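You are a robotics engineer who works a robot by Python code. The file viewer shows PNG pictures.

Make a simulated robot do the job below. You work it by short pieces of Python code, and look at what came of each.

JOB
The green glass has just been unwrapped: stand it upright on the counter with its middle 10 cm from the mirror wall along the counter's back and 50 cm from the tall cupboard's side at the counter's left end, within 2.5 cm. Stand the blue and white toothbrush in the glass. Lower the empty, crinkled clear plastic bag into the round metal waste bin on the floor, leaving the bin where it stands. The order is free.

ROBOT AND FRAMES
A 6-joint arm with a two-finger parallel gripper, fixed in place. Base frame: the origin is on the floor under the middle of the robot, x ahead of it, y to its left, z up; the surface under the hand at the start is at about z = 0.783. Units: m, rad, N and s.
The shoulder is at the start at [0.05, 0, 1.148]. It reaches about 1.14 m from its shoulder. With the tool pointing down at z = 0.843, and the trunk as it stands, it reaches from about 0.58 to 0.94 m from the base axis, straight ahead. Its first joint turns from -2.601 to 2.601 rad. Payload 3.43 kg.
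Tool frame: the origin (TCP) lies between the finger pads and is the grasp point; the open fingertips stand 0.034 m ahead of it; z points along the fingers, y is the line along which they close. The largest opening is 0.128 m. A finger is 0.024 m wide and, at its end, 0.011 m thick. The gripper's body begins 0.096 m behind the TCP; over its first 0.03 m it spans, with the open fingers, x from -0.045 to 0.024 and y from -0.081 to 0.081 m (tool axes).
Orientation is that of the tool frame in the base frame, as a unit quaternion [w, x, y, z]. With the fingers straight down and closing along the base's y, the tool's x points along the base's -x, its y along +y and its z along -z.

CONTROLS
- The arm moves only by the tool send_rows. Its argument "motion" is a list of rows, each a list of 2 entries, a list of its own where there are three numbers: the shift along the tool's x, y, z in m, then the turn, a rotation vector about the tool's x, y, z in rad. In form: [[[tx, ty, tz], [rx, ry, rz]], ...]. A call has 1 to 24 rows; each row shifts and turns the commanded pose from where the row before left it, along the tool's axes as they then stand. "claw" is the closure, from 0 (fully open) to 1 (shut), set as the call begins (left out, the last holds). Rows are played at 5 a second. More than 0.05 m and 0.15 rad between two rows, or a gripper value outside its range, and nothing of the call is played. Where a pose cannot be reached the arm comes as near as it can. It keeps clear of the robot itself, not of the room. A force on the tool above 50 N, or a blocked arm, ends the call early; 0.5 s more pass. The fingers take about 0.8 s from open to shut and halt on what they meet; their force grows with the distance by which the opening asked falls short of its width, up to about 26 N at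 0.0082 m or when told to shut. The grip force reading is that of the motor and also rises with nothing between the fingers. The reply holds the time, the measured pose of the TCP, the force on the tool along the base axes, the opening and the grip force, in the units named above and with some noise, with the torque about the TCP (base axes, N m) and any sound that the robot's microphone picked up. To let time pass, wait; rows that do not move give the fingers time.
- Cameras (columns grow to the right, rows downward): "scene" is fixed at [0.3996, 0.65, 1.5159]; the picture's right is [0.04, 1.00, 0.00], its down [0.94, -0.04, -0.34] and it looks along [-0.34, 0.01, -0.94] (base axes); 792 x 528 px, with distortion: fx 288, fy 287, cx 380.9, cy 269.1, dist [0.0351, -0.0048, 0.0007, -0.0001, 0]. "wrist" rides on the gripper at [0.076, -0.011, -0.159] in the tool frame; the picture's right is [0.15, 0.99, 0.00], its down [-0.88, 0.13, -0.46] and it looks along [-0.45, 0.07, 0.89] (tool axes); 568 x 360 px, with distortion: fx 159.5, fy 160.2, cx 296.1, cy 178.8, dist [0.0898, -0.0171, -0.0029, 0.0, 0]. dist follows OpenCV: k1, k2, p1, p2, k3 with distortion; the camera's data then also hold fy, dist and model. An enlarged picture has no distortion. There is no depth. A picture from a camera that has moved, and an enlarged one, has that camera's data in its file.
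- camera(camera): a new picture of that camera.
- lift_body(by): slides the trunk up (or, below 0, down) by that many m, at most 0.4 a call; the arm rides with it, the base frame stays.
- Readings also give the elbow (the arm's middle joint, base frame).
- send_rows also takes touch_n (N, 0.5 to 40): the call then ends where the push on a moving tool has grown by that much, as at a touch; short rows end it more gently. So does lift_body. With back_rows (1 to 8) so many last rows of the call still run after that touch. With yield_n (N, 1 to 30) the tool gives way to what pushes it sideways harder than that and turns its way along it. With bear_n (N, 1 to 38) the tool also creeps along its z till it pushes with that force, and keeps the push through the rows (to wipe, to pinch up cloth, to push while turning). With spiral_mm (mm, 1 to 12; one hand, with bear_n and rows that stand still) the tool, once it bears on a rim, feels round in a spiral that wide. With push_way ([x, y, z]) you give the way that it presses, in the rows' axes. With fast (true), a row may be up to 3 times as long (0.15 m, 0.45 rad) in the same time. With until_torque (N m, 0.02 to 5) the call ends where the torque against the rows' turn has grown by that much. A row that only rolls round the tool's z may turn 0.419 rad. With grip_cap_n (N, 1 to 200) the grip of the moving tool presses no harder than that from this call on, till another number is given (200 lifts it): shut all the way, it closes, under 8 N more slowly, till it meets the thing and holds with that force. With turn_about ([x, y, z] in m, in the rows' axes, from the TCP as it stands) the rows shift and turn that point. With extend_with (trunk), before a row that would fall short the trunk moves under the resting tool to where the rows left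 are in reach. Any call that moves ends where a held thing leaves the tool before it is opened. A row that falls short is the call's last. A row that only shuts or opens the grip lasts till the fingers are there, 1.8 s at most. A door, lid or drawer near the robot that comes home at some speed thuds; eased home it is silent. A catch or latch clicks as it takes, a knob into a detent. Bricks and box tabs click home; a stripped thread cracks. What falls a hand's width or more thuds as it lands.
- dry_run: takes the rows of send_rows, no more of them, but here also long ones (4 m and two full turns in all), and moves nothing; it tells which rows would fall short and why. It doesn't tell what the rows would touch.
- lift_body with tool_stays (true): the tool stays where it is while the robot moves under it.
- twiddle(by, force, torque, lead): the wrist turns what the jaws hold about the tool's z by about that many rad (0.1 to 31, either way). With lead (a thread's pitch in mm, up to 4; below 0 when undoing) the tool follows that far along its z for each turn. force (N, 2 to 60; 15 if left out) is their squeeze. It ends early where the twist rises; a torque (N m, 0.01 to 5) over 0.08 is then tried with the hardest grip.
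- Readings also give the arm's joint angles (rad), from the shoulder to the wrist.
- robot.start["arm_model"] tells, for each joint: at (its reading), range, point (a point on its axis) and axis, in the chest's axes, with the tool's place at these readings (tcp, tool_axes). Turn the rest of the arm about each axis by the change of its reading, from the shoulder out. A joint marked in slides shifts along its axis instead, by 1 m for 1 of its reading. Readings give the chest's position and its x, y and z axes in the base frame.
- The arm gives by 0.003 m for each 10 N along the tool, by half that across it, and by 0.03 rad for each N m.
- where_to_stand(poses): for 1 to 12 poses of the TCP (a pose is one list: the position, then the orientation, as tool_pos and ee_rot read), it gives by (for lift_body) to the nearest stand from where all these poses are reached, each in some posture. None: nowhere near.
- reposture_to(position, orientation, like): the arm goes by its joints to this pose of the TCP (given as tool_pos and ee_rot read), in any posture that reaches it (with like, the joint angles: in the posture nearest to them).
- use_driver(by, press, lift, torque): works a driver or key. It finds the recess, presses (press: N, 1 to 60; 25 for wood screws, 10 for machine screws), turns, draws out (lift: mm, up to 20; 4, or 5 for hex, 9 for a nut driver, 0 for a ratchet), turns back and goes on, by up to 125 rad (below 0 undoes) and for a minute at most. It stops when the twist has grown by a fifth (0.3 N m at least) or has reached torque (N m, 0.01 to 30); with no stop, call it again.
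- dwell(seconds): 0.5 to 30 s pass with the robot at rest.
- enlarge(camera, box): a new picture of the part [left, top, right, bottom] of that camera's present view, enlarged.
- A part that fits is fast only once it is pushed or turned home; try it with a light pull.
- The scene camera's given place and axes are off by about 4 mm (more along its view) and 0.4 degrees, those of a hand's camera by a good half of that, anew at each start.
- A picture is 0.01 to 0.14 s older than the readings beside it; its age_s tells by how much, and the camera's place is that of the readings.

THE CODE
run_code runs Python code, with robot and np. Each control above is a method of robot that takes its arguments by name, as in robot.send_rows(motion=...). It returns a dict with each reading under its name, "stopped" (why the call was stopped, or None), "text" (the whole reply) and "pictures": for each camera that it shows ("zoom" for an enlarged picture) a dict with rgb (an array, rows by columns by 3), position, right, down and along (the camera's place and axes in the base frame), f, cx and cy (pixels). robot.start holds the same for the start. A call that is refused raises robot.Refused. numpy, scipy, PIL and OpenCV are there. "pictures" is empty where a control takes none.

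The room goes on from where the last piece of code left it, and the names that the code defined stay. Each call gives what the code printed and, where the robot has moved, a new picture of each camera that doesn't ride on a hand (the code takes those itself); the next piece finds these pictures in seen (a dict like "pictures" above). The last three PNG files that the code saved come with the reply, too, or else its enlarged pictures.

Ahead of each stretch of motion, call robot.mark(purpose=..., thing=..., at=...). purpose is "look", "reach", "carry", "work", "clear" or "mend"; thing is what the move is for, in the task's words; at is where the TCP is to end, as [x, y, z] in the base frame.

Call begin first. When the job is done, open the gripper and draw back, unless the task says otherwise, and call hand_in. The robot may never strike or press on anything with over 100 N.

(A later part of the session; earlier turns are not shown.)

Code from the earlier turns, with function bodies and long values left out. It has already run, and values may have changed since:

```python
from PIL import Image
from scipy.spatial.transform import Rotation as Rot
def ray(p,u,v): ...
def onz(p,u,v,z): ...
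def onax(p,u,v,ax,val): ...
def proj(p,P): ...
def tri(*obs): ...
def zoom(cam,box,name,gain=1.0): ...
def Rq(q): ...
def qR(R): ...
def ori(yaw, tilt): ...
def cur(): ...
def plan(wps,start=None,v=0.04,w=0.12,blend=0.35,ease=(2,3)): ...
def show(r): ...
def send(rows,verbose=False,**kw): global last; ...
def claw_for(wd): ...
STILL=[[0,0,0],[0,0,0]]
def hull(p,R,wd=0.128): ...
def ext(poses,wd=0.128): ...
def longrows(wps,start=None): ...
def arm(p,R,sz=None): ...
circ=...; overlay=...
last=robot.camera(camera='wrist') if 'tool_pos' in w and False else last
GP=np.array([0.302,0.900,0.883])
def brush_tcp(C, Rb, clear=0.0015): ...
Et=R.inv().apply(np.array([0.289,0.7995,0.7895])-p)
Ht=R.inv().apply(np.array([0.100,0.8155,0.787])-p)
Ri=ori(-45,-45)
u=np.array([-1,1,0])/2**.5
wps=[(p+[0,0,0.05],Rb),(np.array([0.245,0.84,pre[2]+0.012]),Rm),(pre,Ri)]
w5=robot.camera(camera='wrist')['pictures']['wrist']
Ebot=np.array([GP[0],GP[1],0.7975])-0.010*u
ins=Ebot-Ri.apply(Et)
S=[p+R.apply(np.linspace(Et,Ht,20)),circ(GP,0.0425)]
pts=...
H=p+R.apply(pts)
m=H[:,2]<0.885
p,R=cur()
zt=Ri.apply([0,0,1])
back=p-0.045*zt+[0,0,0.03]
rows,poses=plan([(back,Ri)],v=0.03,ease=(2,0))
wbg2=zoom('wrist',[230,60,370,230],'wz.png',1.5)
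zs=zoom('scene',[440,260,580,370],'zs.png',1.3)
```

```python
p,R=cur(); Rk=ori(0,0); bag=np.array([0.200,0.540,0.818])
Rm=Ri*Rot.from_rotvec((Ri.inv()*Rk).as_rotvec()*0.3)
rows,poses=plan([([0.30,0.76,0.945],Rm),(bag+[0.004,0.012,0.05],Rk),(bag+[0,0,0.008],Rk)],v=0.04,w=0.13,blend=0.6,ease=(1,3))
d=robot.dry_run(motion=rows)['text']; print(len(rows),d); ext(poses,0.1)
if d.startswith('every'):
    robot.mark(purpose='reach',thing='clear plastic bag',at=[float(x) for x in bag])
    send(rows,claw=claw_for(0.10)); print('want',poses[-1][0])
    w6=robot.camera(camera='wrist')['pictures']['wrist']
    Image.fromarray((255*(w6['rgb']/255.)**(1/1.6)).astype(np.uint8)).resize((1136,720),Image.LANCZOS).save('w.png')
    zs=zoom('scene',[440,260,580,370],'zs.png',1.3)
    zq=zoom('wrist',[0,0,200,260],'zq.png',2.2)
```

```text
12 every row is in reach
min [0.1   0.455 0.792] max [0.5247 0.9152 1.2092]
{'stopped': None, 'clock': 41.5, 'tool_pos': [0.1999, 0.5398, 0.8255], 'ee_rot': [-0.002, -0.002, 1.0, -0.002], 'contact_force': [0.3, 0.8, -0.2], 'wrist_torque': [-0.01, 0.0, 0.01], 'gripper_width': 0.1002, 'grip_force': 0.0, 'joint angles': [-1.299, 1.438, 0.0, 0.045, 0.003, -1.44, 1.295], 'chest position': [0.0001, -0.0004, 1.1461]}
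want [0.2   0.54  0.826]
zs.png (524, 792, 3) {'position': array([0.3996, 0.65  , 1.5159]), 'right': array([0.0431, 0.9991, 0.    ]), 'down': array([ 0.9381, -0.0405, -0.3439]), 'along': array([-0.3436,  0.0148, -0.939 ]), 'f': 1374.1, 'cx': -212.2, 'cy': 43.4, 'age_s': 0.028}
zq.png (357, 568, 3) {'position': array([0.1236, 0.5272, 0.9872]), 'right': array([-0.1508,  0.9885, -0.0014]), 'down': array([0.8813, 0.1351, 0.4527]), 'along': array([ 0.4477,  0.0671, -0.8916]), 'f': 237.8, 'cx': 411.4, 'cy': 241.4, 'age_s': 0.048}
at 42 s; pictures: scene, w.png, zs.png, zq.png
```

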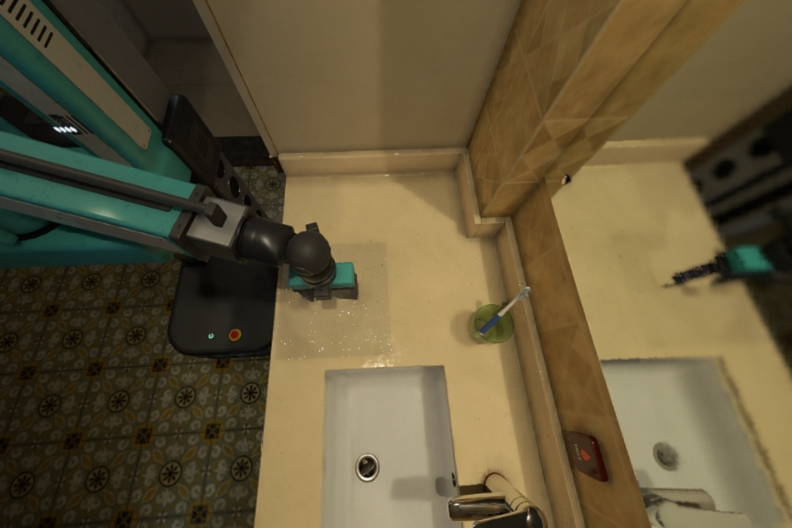

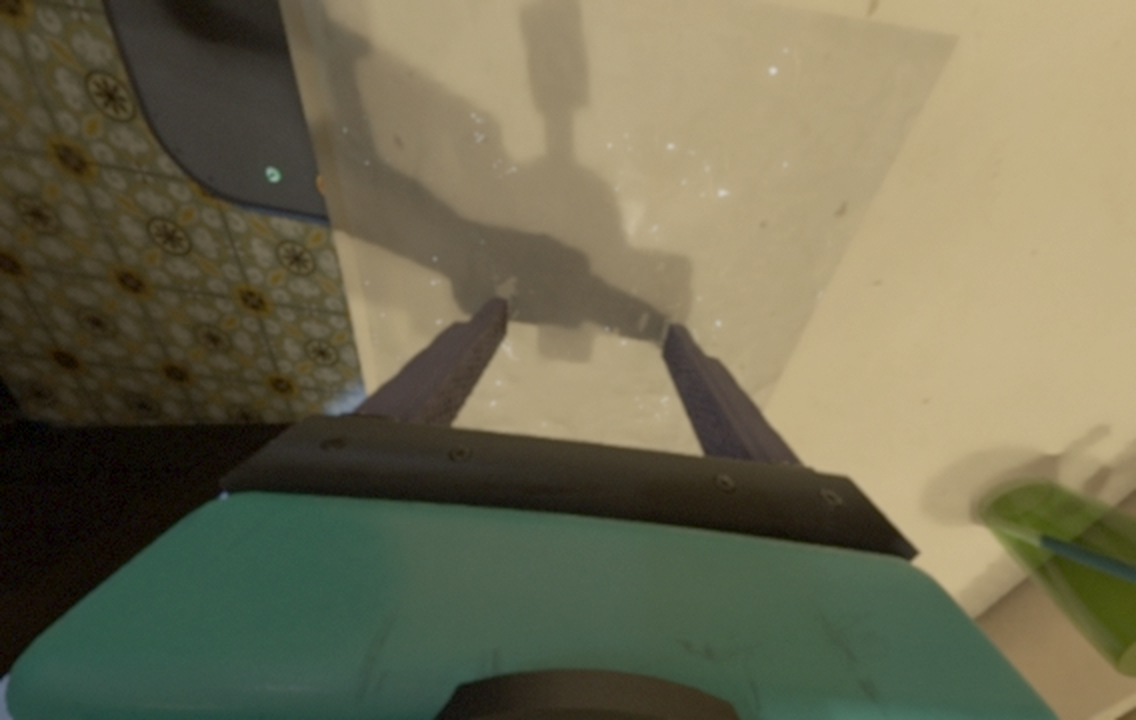

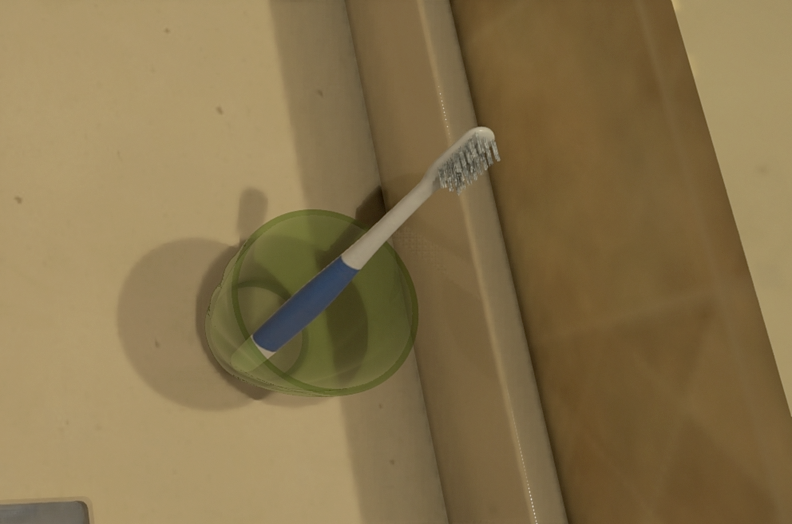

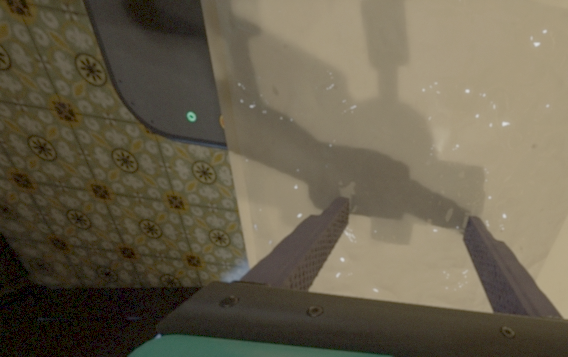

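```python
pts=np.array([onz(zs,u_,v_,0.883) for u_,v_ in [(310,209),(232,290),(418,315),(340,396)]]); print('glass rim by scene',pts.mean(0))
send([[[0,0,0.004],[0,0,0]],[[0,0,0.002],[0,0,0]]],bear_n=7,verbose=True)
if last['contact_force'][2]>3:
    send([STILL],claw=1.0,bear_n=7,verbose=True)
w6=robot.camera(camera='wrist')['pictures']['wrist']
Image.fromarray((255*(w6['rgb']/255.)**(1/1.2)).astype(np.uint8)).resize((1136,720),Image.LANCZOS).save('w.png')
zbag=zoom('scene',[260,220,420,380],'zbag.png',1.0)
```

```text
glass rim by scene [0.3046 0.9007 0.883 ]
clock: 42.2
tool_pos: [0.1998, 0.5393, 0.8175]
ee_rot: [-0.002, -0.002, 1.0, -0.001]
contact_force: [0.2, 0.7, 6.1]
wrist_torque: [-0.11, -0.04, 0.04]
gripper_width: 0.1001
grip_force: 0.1
joint angles: [-1.299, 1.422, 0.0, 0.047, 0.003, -1.424, 1.295]
elbow: [0.1733, 0.4442, 1.0769]
joints allow a turn about the tool's z of: [1.571, -4.189]
trunk travel left (down, up): [-0.623, 0.087]
chest position: [-0.0, -0.0008, 1.1462]
chest axes: [[1.0, 0.0, 0.0003], [0.0, 1.0, 0.0004], [-0.0003, -0.0004, 1.0]]
clock: 46.2
tool_pos: [0.1995, 0.5394, 0.8178]
ee_rot: [0.001, -0.003, 1.0, 0.001]
contact_force: [-0.1, 1.0, 4.8]
wrist_torque: [0.01, -0.01, 0.02]
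gripper_width: 0.0022
grip_force: 25.7
joint angles: [-1.302, 1.422, 0.0, 0.045, -0.003, -1.421, 1.299]
elbow: [0.173, 0.4427, 1.0792]
joints allow a turn about the tool's z of: [1.571, -4.189]
trunk travel left (down, up): [-0.623, 0.087]
chest position: [-0.0, -0.0006, 1.1461]
chest axes: [[1.0, 0.0, 0.0003], [0.0, 1.0, 0.0002], [-0.0003, -0.0002, 1.0]]
zbag.png (524, 792, 3) {'position': array([0.3996, 0.65  , 1.5159]), 'right': array([0.0431, 0.9991, 0.    ]), 'down': array([ 0.9381, -0.0405, -0.3439]), 'along': array([-0.3436,  0.0148, -0.939 ]), 'f': 944.1, 'cx': 528.7, 'cy': 161.2, 'age_s': 0.044}
at 47 s; pictures: scene, w.png, zbag.png
```

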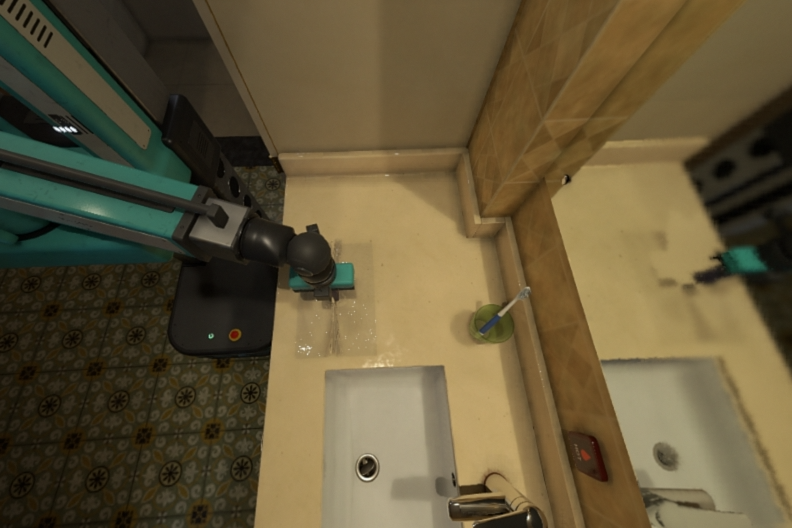

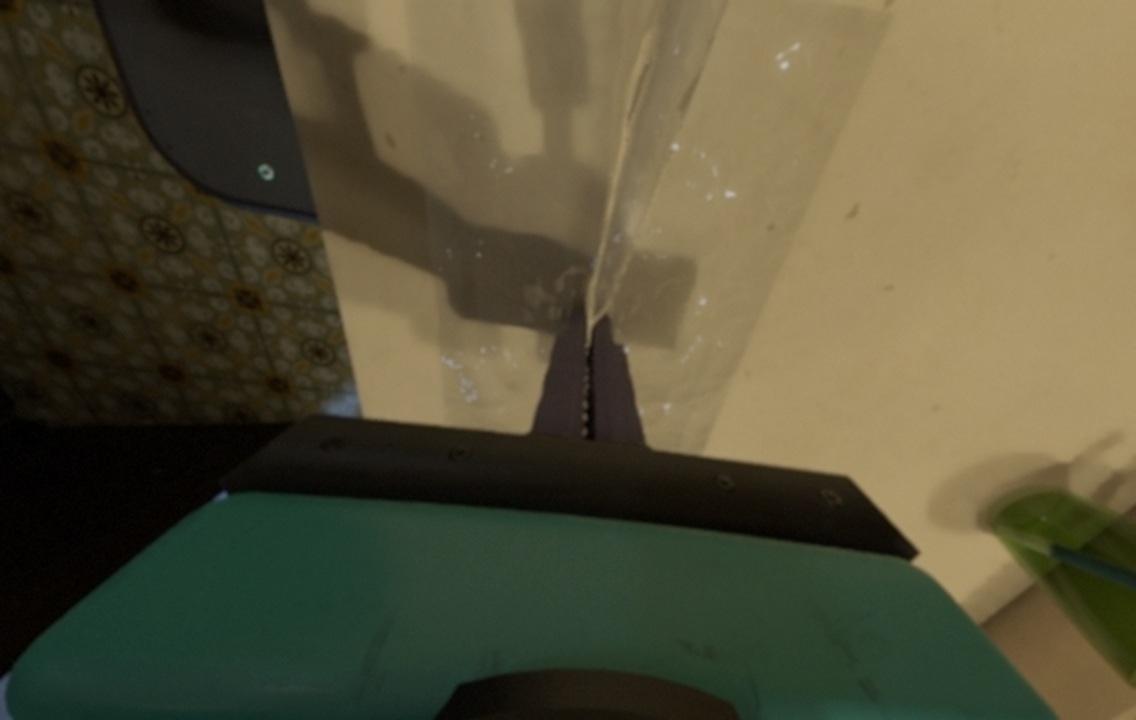

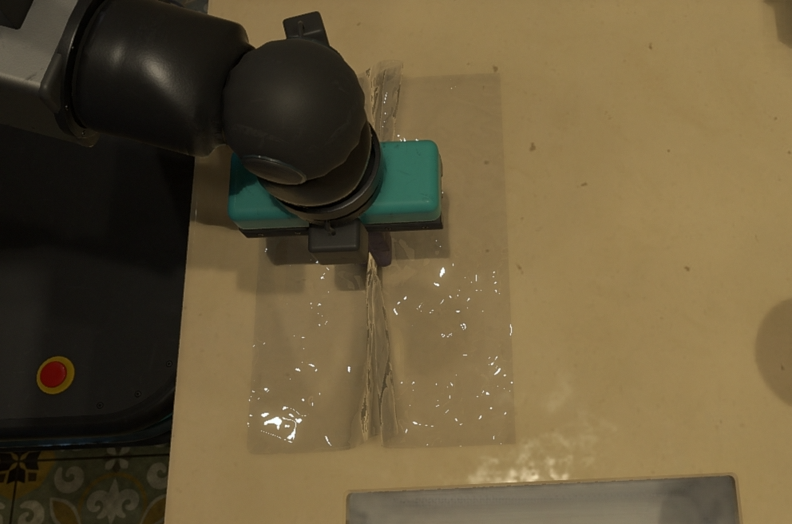

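```python
p,R=cur(); up=np.array([0.235,0.525,0.985])
rows,poses=plan([(p+[0,0,0.09],Rk),(up,Rk)],v=0.028,blend=0.8,ease=(3,1))
robot.mark(purpose='carry',thing='clear plastic bag',at=[float(x) for x in up])
send(rows)
def wpic(name='w.png',g=1.5):
    q=robot.camera(camera='wrist')['pictures']['wrist']
    Image.fromarray((255*(q['rgb']/255.)**(1/g)).astype(np.uint8)).resize((1136,720),Image.LANCZOS).save(name); return q
w7=wpic(g=1.2)
zbag=zoom('scene',[240,220,420,400],'zbag.png',1.0)
```

```text
{'stopped': None, 'clock': 49.1, 'tool_pos': [0.2356, 0.5241, 0.9833], 'ee_rot': [-0.003, 0.002, 1.0, 0.0], 'contact_force': [-0.9, 0.5, 0.2], 'wrist_torque': [-0.02, 0.01, -0.01], 'gripper_width': 0.0022, 'grip_force': 25.7, 'joint angles': [-1.229, 1.717, 0.0, 0.042, 0.005, -1.717, 1.234], 'chest position': [0.0001, -0.0003, 1.1461]}
zbag.png (524, 792, 3) {'position': array([0.3996, 0.65  , 1.5159]), 'right': array([0.0431, 0.9991, 0.    ]), 'down': array([ 0.9381, -0.0405, -0.3439]), 'along': array([-0.3436,  0.0148, -0.939 ]), 'f': 840.5, 'cx': 542.7, 'cy': 143.4, 'age_s': 0.053}
at 50 s; pictures: scene, w.png, zbag.png
```

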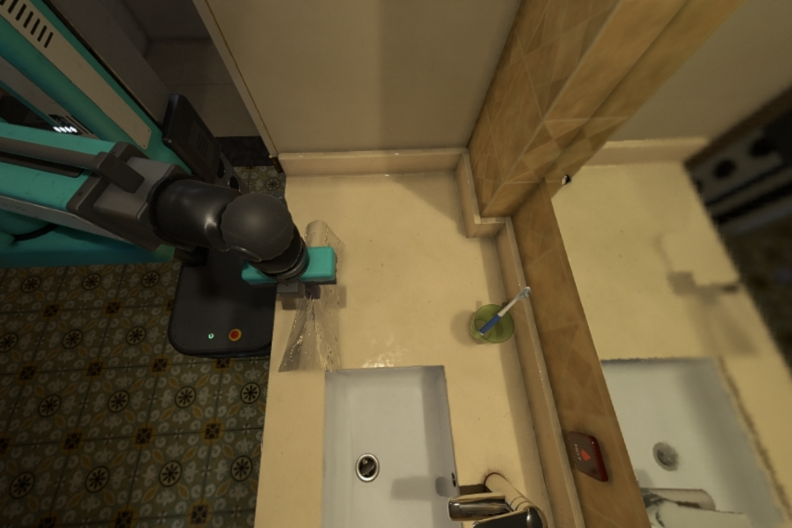

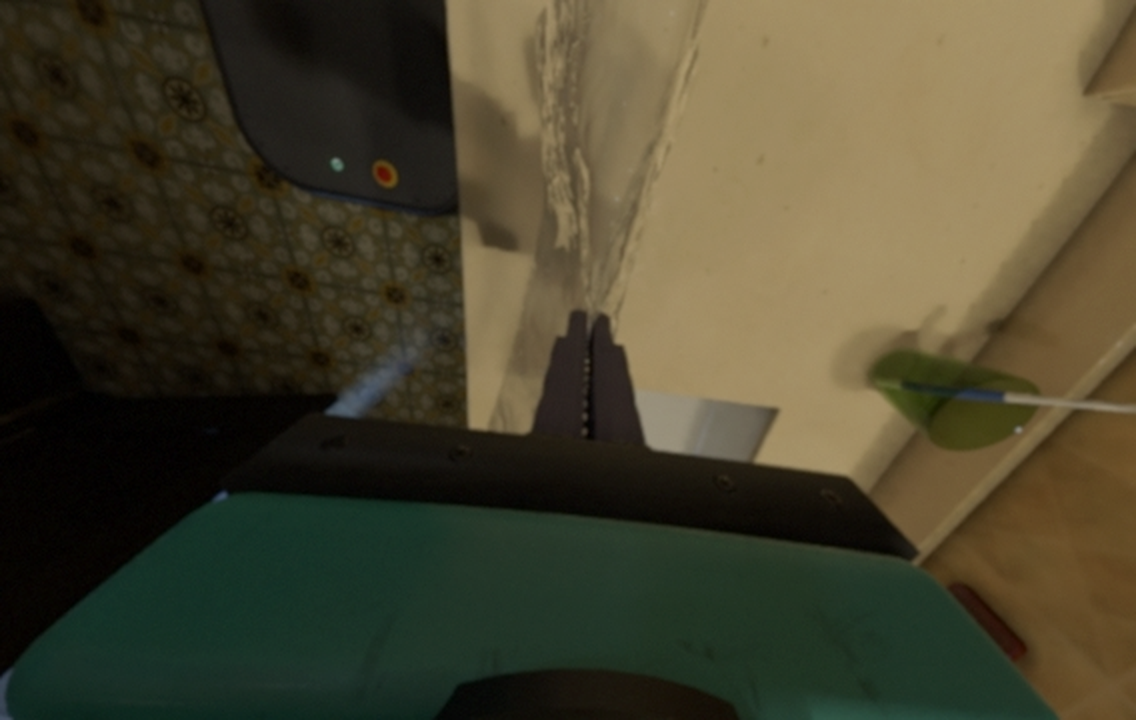

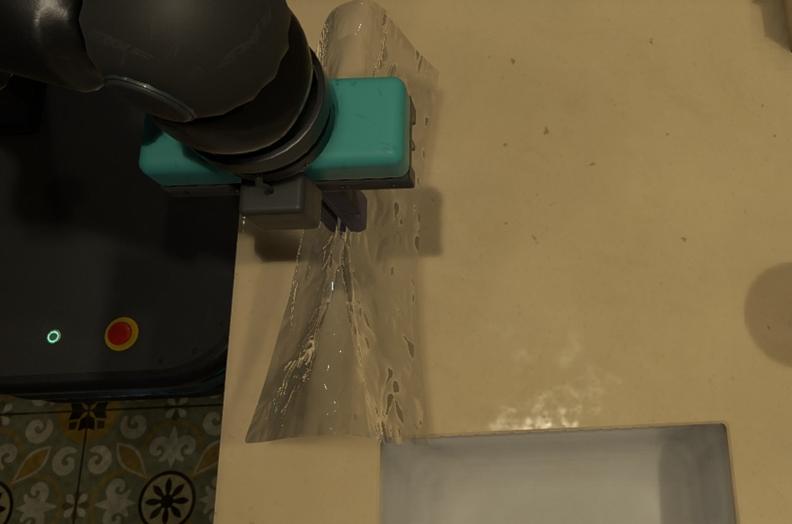

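```python
def polar(r,a,z): return np.array([0.05+r*np.cos(np.radians(a)),r*np.sin(np.radians(a)),z])
wps=[(polar(0.565,a,0.985),Rk) for a in (58,44,30,16)]
rows,poses=plan(wps,v=0.04,blend=0.5,ease=(2,3))
d=robot.dry_run(motion=rows)['text']; print(len(rows),d)
if d.startswith('every'):
    robot.mark(purpose='carry',thing='clear plastic bag',at=[float(x) for x in wps[-1][0]])
    send(rows)
    w8=wpic(g=1.6)
```

```text
16 every row is in reach
{'stopped': None, 'clock': 57.2, 'tool_pos': [0.5926, 0.1565, 0.9862], 'ee_rot': [0.001, 0.002, 1.0, -0.001], 'contact_force': [0.0, -0.1, -0.7], 'wrist_torque': [0.02, 0.03, 0.0], 'gripper_width': 0.0022, 'grip_force': 26.0, 'joint angles': [-0.283, 1.719, 0.0, 0.051, -0.005, -1.717, 0.286], 'chest position': [0.0002, -0.0005, 1.1461]}
at 57 s; pictures: scene, w.png
```

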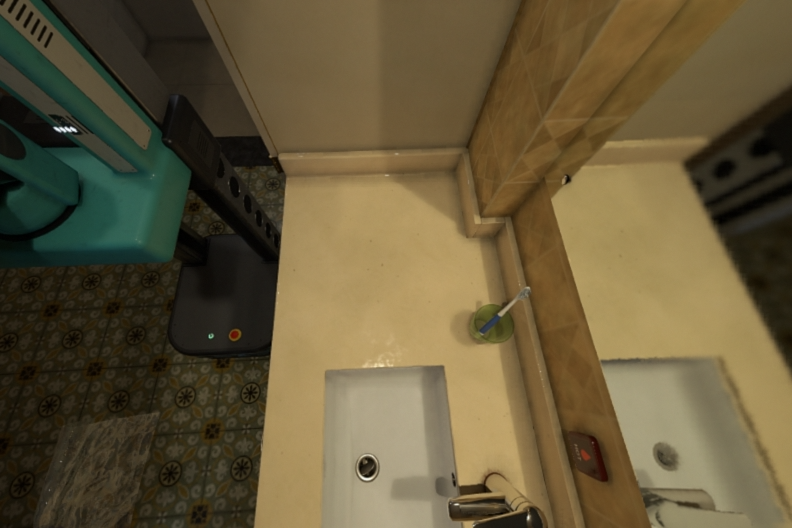

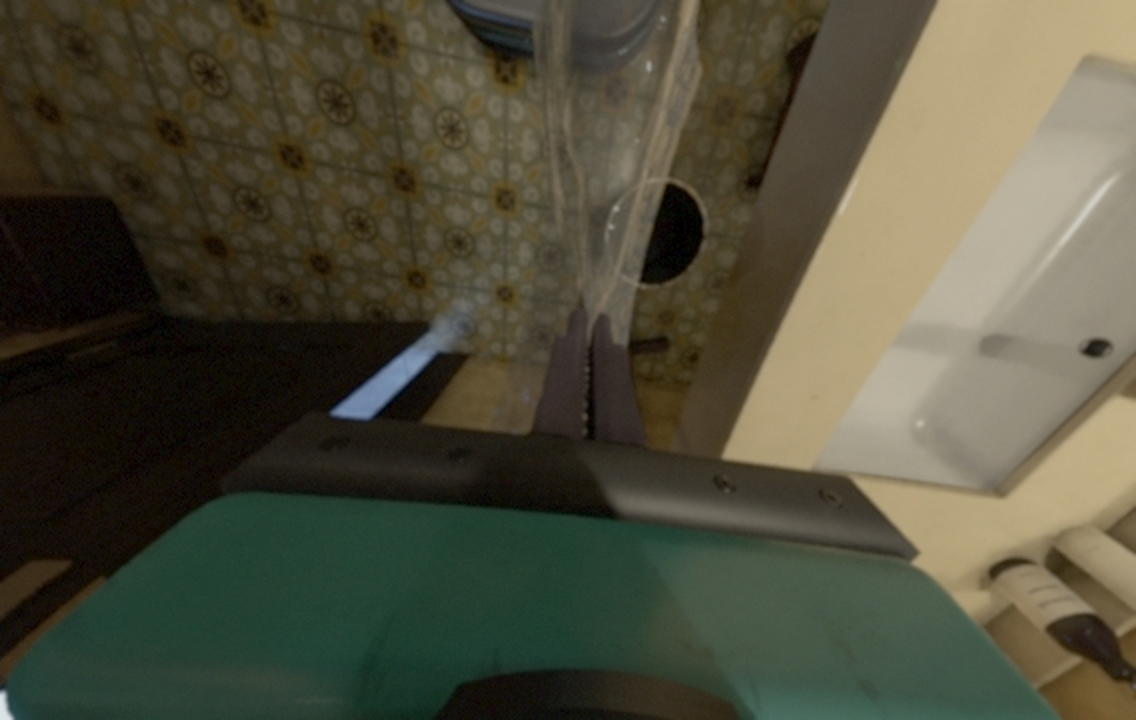

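```python
wbin=zoom('wrist',[280,70,400,160],'wbin.png',1.8)
Image.open('wbin.png').resize((1136,714),Image.LANCZOS).save('wbin.png')
wun=zoom('wrist',[260,0,480,220],'wun.png',2.0)
Image.open('wun.png').resize((1136,714),Image.LANCZOS).save('wun.png')
for H in (0.2,0.25,0.3,0.35):
    pts=np.array([onz(w8,a/2,b/2,H) for a,b in [(660,178),(606,232),(707,230),(652,286)]]); print(H,pts.mean(0),np.linalg.norm(pts[3]-pts[0]),np.linalg.norm(pts[2]-pts[1]))
print('edge top',onz(w8,935/2,0,0.783),onz(w8,724/2,455/2,0.783))
print('apron bottom',onax(w8,830/2,0,1,0.386),onax(w8,757/2,200/2,1,0.386),onax(w8,682/2,420/2,1,0.386))
print('floor far',onz(w8,470/2,356/2,0),onz(w8,690/2,383/2,0),onz(w8,430/2,323/2,0),onz(w8,165/2,320/2,0),'thing',onz(w8,650/2,345/2,0))
```

```text
wbin.png (357, 568, 3) {'position': array([0.5146, 0.1454, 1.1438]), 'right': array([-0.1414,  0.9899, -0.0041]), 'down': array([0.881 , 0.1277, 0.4557]), 'along': array([ 0.4516,  0.0608, -0.8901]), 'f': 662.5, 'cx': 108.7, 'cy': 431.6, 'age_s': 0.048}
wun.png (357, 568, 3) {'position': array([0.5146, 0.1455, 1.1438]), 'right': array([-0.1414,  0.9899, -0.0042]), 'down': array([0.8809, 0.1277, 0.4558]), 'along': array([ 0.4517,  0.0608, -0.89  ]), 'f': 278.8, 'cx': 166.6, 'cy': 286.1, 'age_s': 0.053}
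0.2 [0.5952 0.3281 0.2   ] 0.26885192614066034 0.2723092943817317
0.25 [0.591  0.3184 0.25  ] 0.25460887008319794 0.25788307620088136
0.3 [0.5867 0.3087 0.3   ] 0.2403658140257356 0.24345685802003086
0.35 [0.5824 0.299  0.35  ] 0.22612275796827316 0.2290306398391805
edge top [0.3645 0.3826 0.783 ] [0.8289 0.3838 0.783 ]
apron bottom [0.3014 0.386  0.602 ] [0.4985 0.386  0.6014] [0.9031 0.386  0.6088]
floor far [ 1.159 -0.259  0.   ] [1.1547 0.6421 0.    ] [ 1.0403 -0.399   0.    ] [ 1.1702 -1.2809  0.    ] thing [1.0083 0.4401 0.    ]
at 62 s; pictures: wbin.png, wun.png
```

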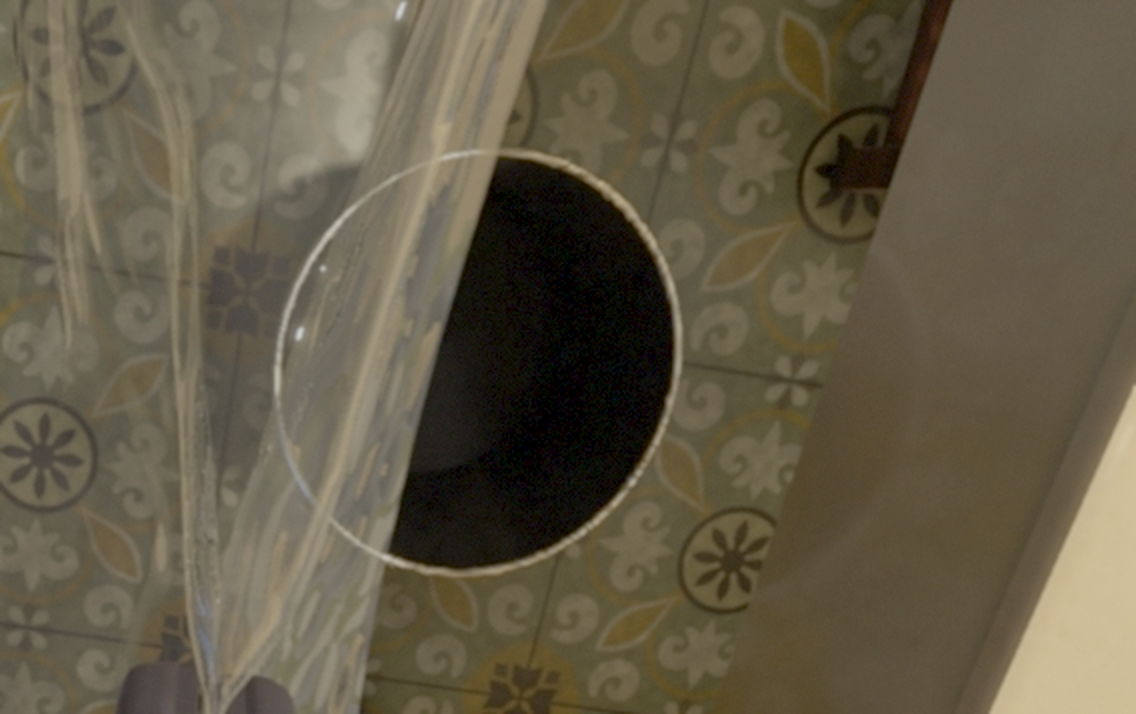

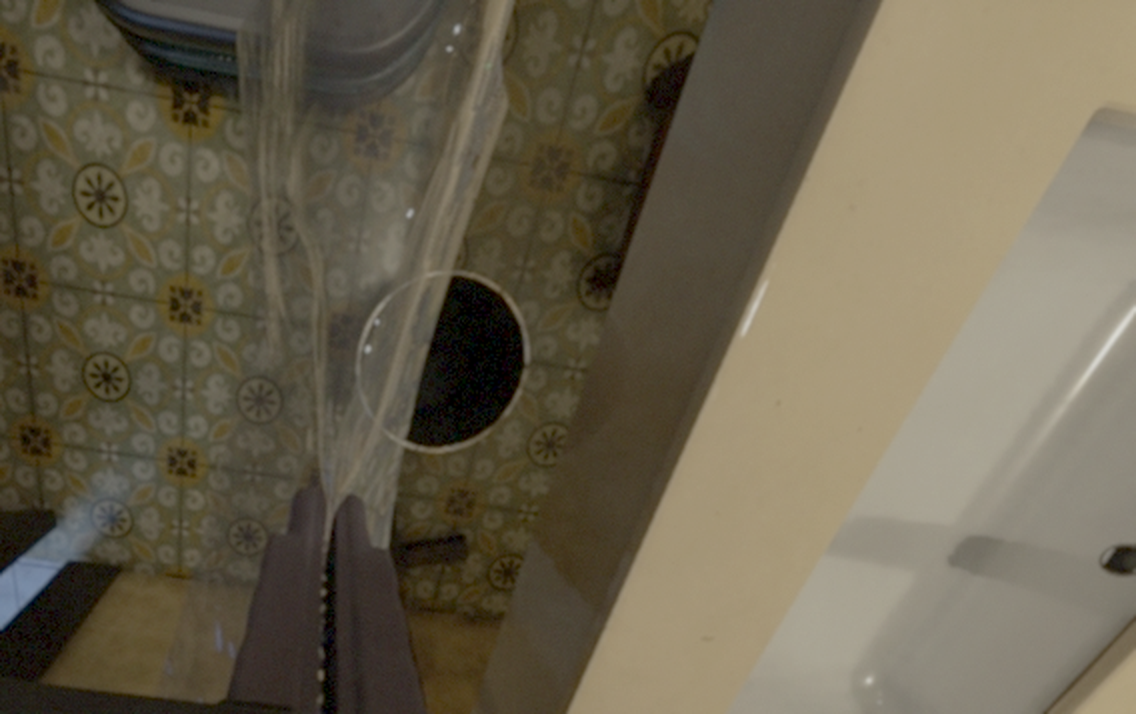

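```python
ze=zoom('scene',[230,410,300,470],'ze.png',1.6)
p,R=cur()
print(robot.where_to_stand(poses=[[0.59,0.32,0.10]+qR(Rk),[0.59,0.29,0.43]+qR(Rk)])['text'])
robot.mark(purpose='carry',thing='clear plastic bag',at=[float(p[0]),float(p[1]),float(p[2]-0.4)])
last=robot.lift_body(by=-0.4); print(last['text'])
w9=wpic(g=1.6)
wbin2=zoom('wrist',[270,40,450,200],'wbin.png',1.8)
Image.open('wbin.png').resize((1136,714),Image.LANCZOS).save('wbin.png')
```

```text
ze.png (524, 792, 3) {'position': array([0.3996, 0.65  , 1.5159]), 'right': array([0.0431, 0.9991, 0.    ]), 'down': array([ 0.9381, -0.0405, -0.3439]), 'along': array([-0.3436,  0.0148, -0.939 ]), 'f': 2561.6, 'cx': 1408.9, 'cy': -1235.8, 'age_s': 0.021}
by: -0.5
clock: 71.5
tool_pos: [0.5934, 0.1554, 0.5872]
ee_rot: [0.001, 0.002, 1.0, -0.002]
contact_force: [0.0, 0.3, -0.1]
wrist_torque: [-0.02, 0.04, 0.0]
gripper_width: 0.0022
grip_force: 25.5
joint angles: [-0.283, 1.719, 0.0, 0.051, -0.005, -1.719, 0.284]
elbow: [0.4972, 0.1321, 0.8176]
trunk travel left (down, up): [-0.223, 0.487]
chest position: [-0.0004, -0.0004, 0.748]
chest axes: [[1.0, 0.0, 0.0001], [0.0, 1.0, 0.0], [-0.0001, 0.0, 1.0]]
wbin.png (357, 568, 3) {'position': array([0.5164, 0.1465, 0.7455]), 'right': array([-0.1427,  0.9897, -0.004 ]), 'down': array([0.8804, 0.1288, 0.4564]), 'along': array([ 0.4523,  0.0615, -0.8898]), 'f': 376.7, 'cx': 143.7, 'cy': 307.5, 'age_s': 0.043}
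at 72 s; pictures: scene, ze.png, w.png, wbin.png
```

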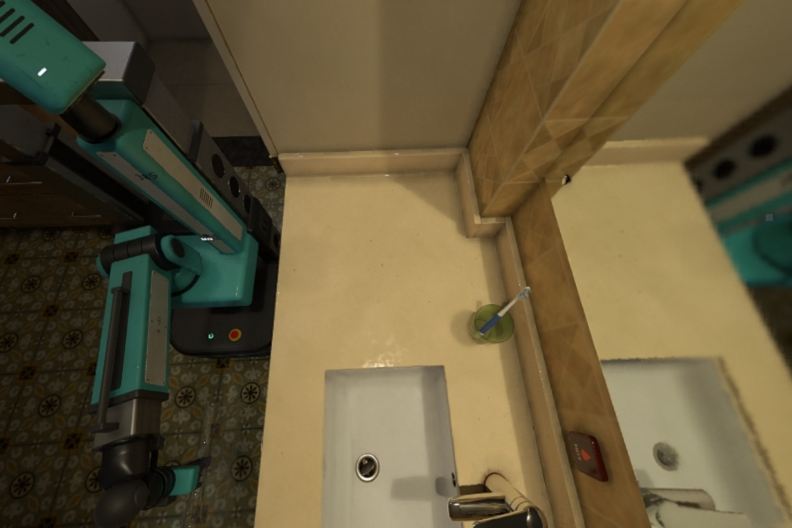

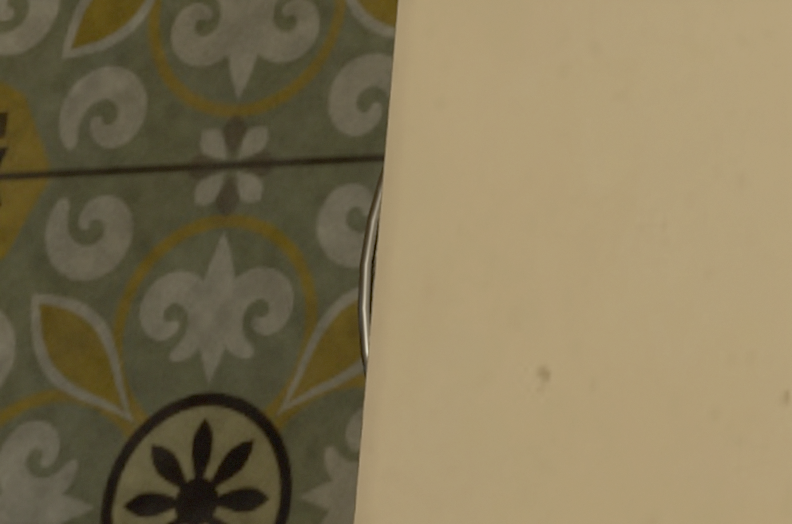

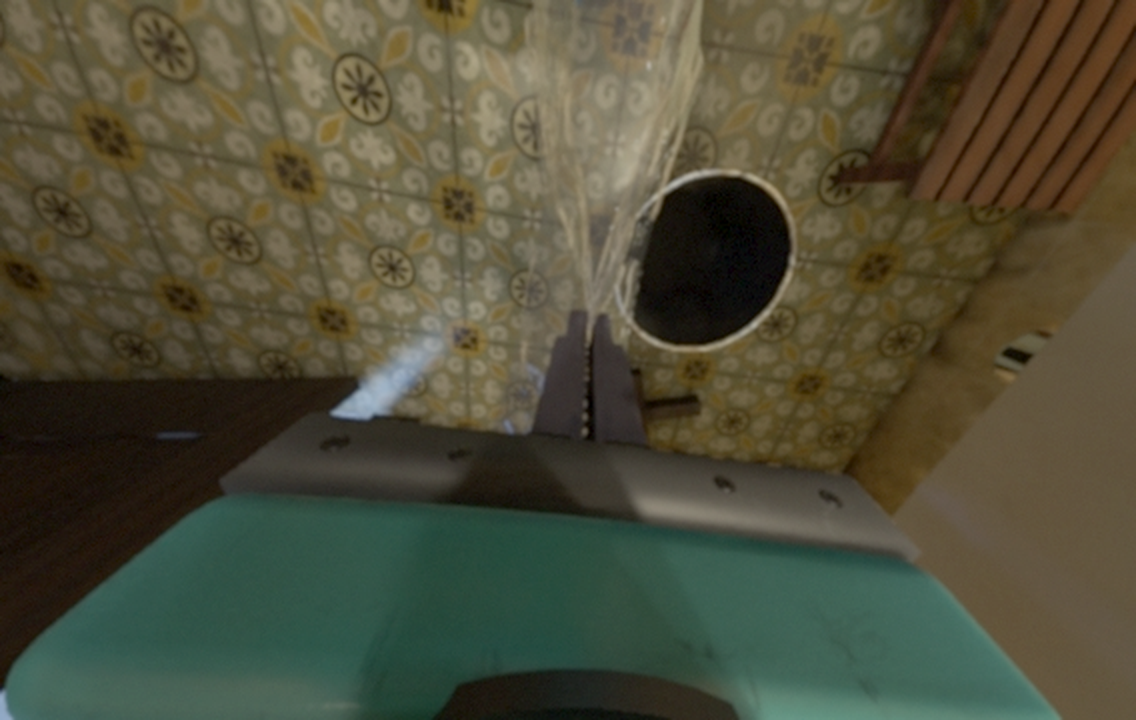

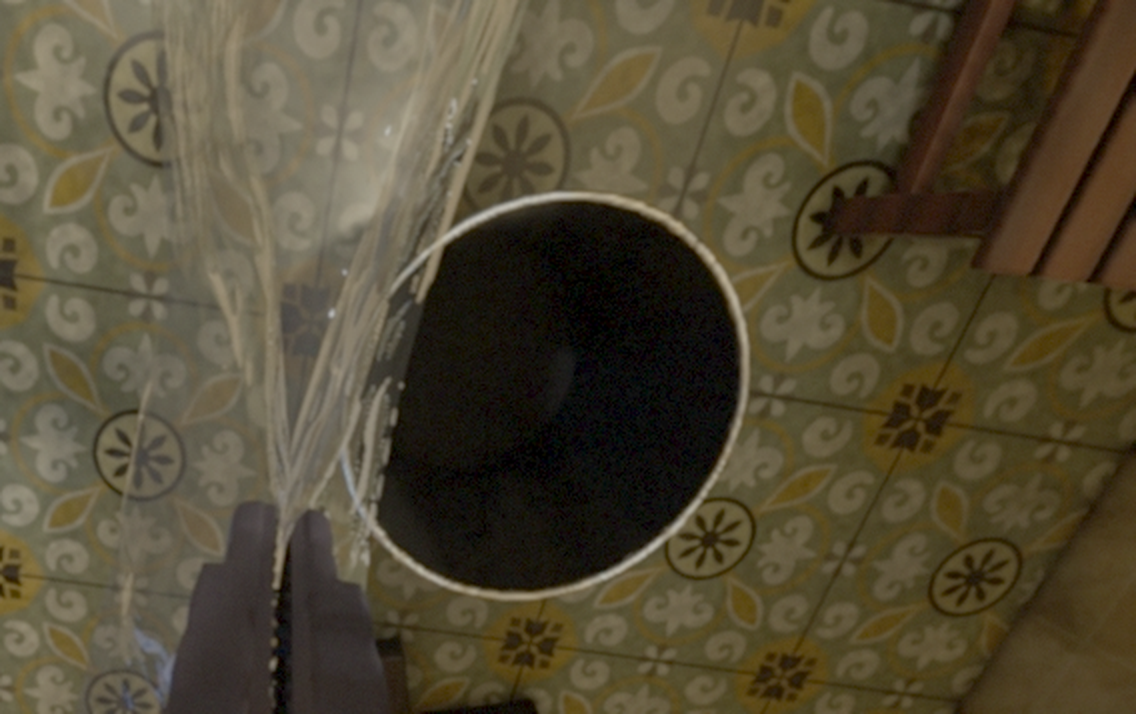

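```python
from scipy.optimize import least_squares
o1=[(wbin,a/2-.25,b/2-.25) for a,b in [(490,152),(600,184),(678,340),(630,470),(460,572),(330,517),(278,380),(335,224)]]
o2=[(wbin2,a/2-.25,b/2-.25) for a,b in [(580,196),(690,240),(744,370),(690,510),(520,595),(400,557),(347,470),(450,236)]]
def res(x): return [np.linalg.norm(onz(p_,a,b,x[2])[:2]-x[:2])-x[3] for p_,a,b in o1+o2+[(ze,366,275)]]
f=least_squares(res,[0.59,0.31,0.27,0.125]); print(f.x,np.round(f.fun,4))
BN=f.x
Rn=ori(15,0)
above=np.array([BN[0],BN[1]-0.005,BN[2]+0.155])
rows,poses=plan([(np.array([BN[0],0.25,BN[2]+0.20]),ori(9,0)),(above,Rn)],v=0.03,blend=0.8,ease=(2,3))
rows2,poses2=plan([([BN[0],BN[1],0.10],Rn)],start=poses[-1],v=0.045)
print(len(rows),len(rows2),robot.dry_run(motion=(rows+rows2)[:24])['text'])
for q,r in poses+poses2:
    H=hull(q,r,0.003); m=H[:,2]>0.57
    print(q,H[m,1].max() if m.any() else None,arm(q,r)['ext'])
zq=zoom('scene',[120,380,300,528],'zq.png',1.7)
```

```text
[0.5983 0.316  0.2669 0.1233] [ 0.001   0.002   0.0021 -0.0043 -0.0005 -0.0005 -0.0003  0.0022 -0.0017
 -0.0015  0.0003  0.0017  0.0005  0.0017  0.0011 -0.002  -0.0019]
11 10 every row is in reach
[0.5937 0.1609 0.5801] 0.2468295312320842 0.052
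[0.5943 0.172  0.566 ] 0.25866722806151654 0.054
[0.5951 0.1887 0.5449] 0.27636734366401594 0.058
[0.596  0.2053 0.5237] 0.29399899111556127 0.063
[0.5968 0.2221 0.5027] 0.311756815636154 0.07
[0.5975 0.24   0.4828] 0.33053915605583134 0.078
[0.5979 0.2589 0.464 ] 0.35044269034578396 0.087
[0.5982 0.279  0.4464] 0.3714483886149435 0.097
[0.5983 0.2948 0.4339] 0.38791368002381116 0.106
[0.5983 0.3056 0.4259] 0.3991658509376411 0.112
[0.5983 0.311  0.4219] 0.40479022490491756 0.115
[0.5983 0.3113 0.4076] 0.4050124471271398 0.117
[0.5983 0.3117 0.379 ] 0.37294358287697943 0.122
[0.5983 0.3124 0.336 ] 0.37361024954364613 0.132
[0.5983 0.313  0.2931] 0.3742769162103128 0.145
[0.5983 0.3137 0.2502] None 0.16
[0.5983 0.3144 0.2073] None 0.177
[0.5983 0.315  0.1644] None 0.197
[0.5983 0.3155 0.1322] None 0.213
[0.5983 0.3159 0.1107] None 0.224
[0.5983 0.316  0.1   ] None 0.23
zq.png (524, 792, 3) {'position': array([0.3996, 0.65  , 1.5159]), 'right': array([0.0431, 0.9991, 0.    ]), 'down': array([ 0.9381, -0.0405, -0.3439]), 'along': array([-0.3436,  0.0148, -0.939 ]), 'f': 1042.1, 'cx': 997.2, 'cy': -390.8, 'age_s': 0.036}
at 76 s; pictures: scene, zq.png
```

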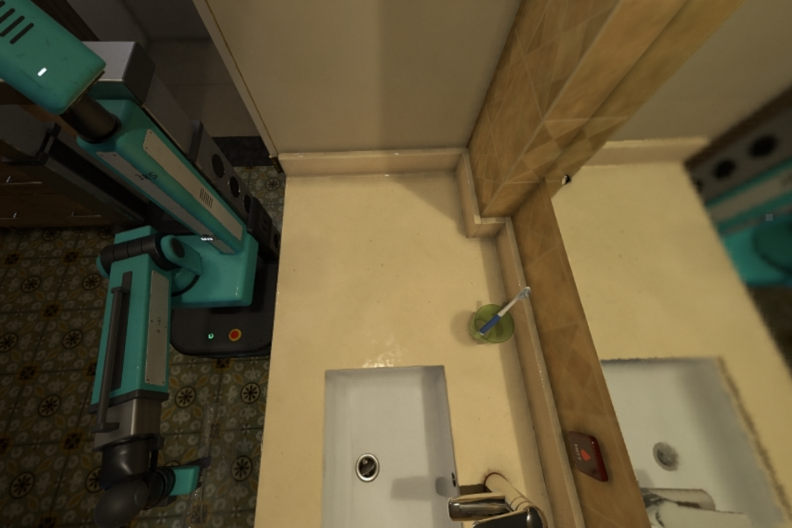

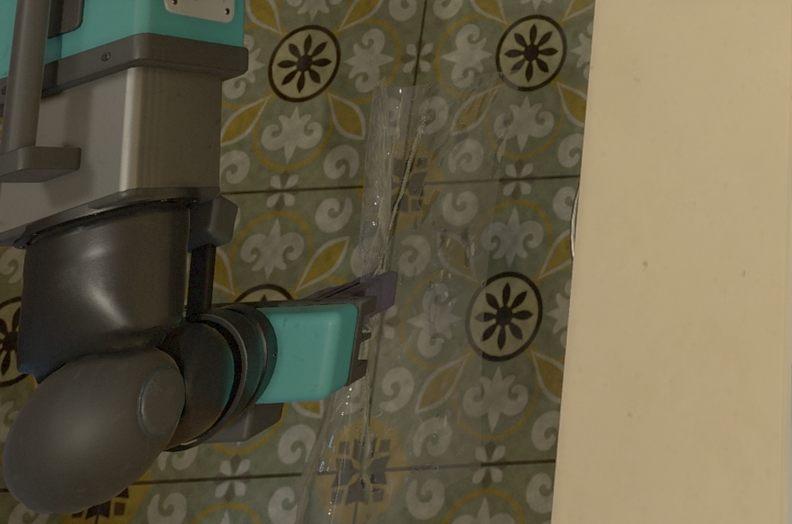

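```python
above=np.array([BN[0]+0.003,0.305,BN[2]+0.15]); deep=np.array([BN[0]+0.005,BN[1]+0.002,0.095])
rows,poses=plan([(np.array([BN[0],0.235,BN[2]+0.195]),ori(9,0)),(above,Rn)],v=0.03,blend=0.8,ease=(2,3))
robot.mark(purpose='carry',thing='clear plastic bag',at=[float(x) for x in deep])
send(rows)
w10=robot.camera(camera='wrist')['pictures']['wrist']
overlay(w10,[circ(BN[:3],BN[3])],'w.png',1.7)
zq=zoom('scene',[150,380,330,528],'zq.png',1.7)
```

```text
{'stopped': None, 'clock': 78.9, 'tool_pos': [0.6008, 0.3074, 0.4155], 'ee_rot': [0.001, -0.131, 0.991, 0.002], 'contact_force': [-0.7, 0.0, 0.1], 'wrist_torque': [0.0, 0.02, -0.02], 'gripper_width': 0.0022, 'grip_force': 26.0, 'joint angles': [-0.506, 1.435, 0.0, 0.117, 0.003, -1.431, 0.244], 'chest position': [-0.0004, -0.0004, 0.748]}
zq.png (524, 792, 3) {'position': array([0.3996, 0.65  , 1.5159]), 'right': array([0.0431, 0.9991, 0.    ]), 'down': array([ 0.9381, -0.0405, -0.3439]), 'along': array([-0.3436,  0.0148, -0.939 ]), 'f': 1043.8, 'cx': 894.3, 'cy': -393.3, 'age_s': 0.02}
at 80 s; pictures: scene, w.png, zq.png
```

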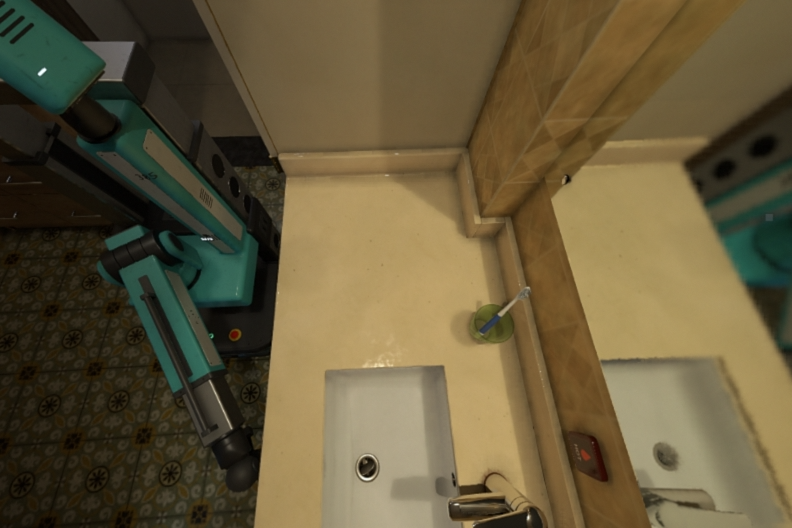

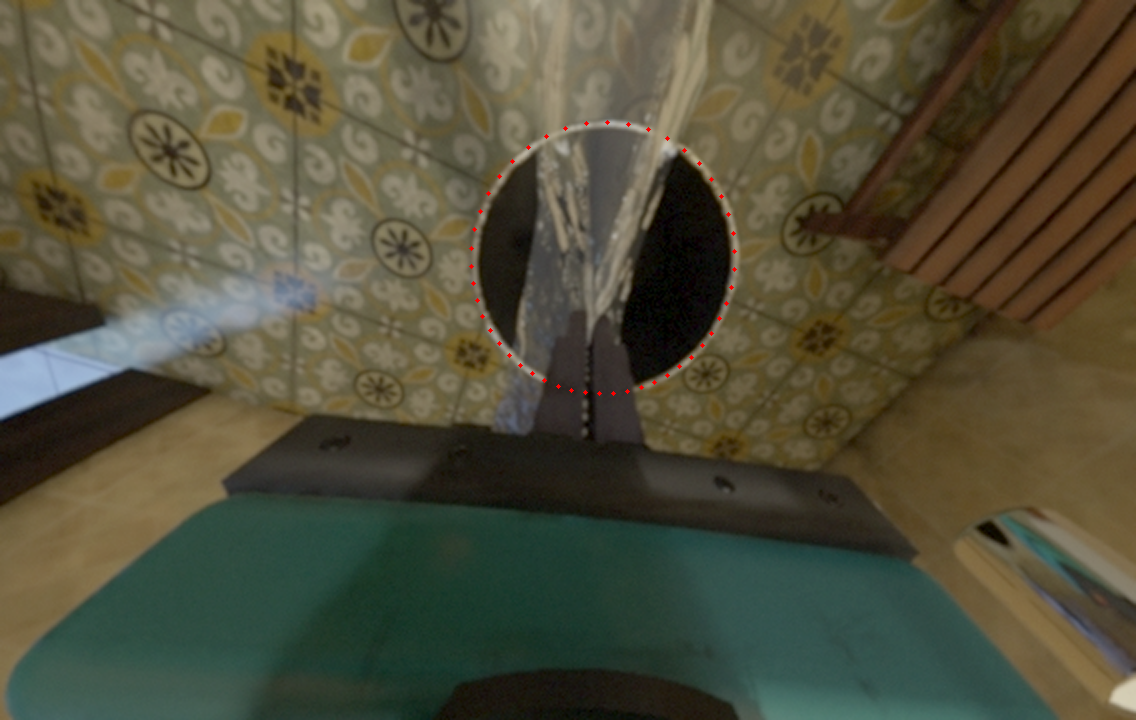

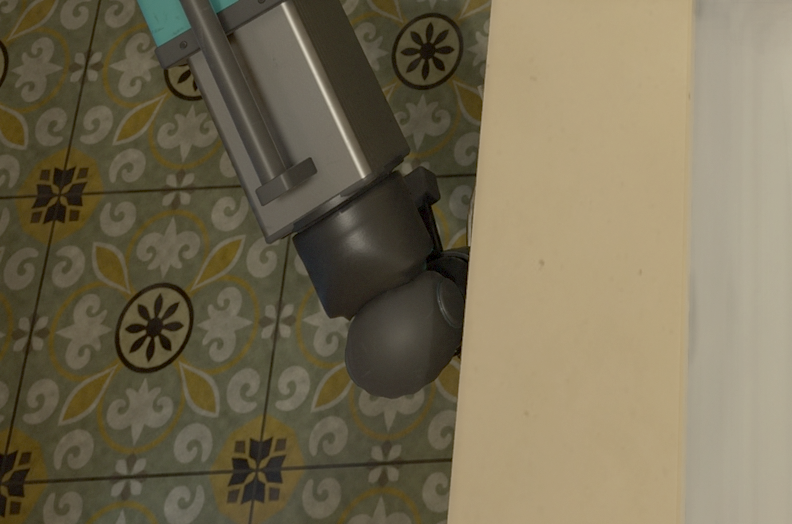

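```python
rows,poses=plan([([deep[0],deep[1]-0.002,0.33],Rn),([deep[0],deep[1]-0.001,0.17],Rn)],v=0.022,blend=0.8,ease=(1,1))
send(rows,verbose=True)
w11=robot.camera(camera='wrist')['pictures']['wrist']
overlay(w11,[circ(BN[:3],BN[3])],'w.png',1.7)
zq=zoom('scene',[200,390,320,500],'zq.png',1.7)
```

```text
clock: 86.3
tool_pos: [0.6031, 0.3142, 0.1717]
ee_rot: [0.0, -0.129, 0.992, -0.002]
contact_force: [-0.5, 0.3, 0.5]
wrist_torque: [-0.01, -0.05, -0.02]
gripper_width: 0.0022
grip_force: 26.3
joint angles: [-0.52, 1.091, 0.0, 0.199, -0.003, -1.096, 0.262]
elbow: [0.5261, 0.2716, 0.4658]
joints allow a turn about the tool's z of: [2.618, -3.142]
trunk travel left (down, up): [-0.223, 0.487]
chest position: [-0.0004, -0.0004, 0.748]
chest axes: [[1.0, 0.0, 0.0001], [0.0, 1.0, 0.0], [-0.0001, 0.0, 1.0]]
zq.png (524, 792, 3) {'position': array([0.3996, 0.65  , 1.5159]), 'right': array([0.0431, 0.9991, 0.    ]), 'down': array([ 0.9381, -0.0405, -0.3439]), 'along': array([-0.3436,  0.0148, -0.939 ]), 'f': 1402.0, 'cx': 973.1, 'cy': -579.3, 'age_s': 0.048}
at 87 s; pictures: scene, w.png, zq.png
```

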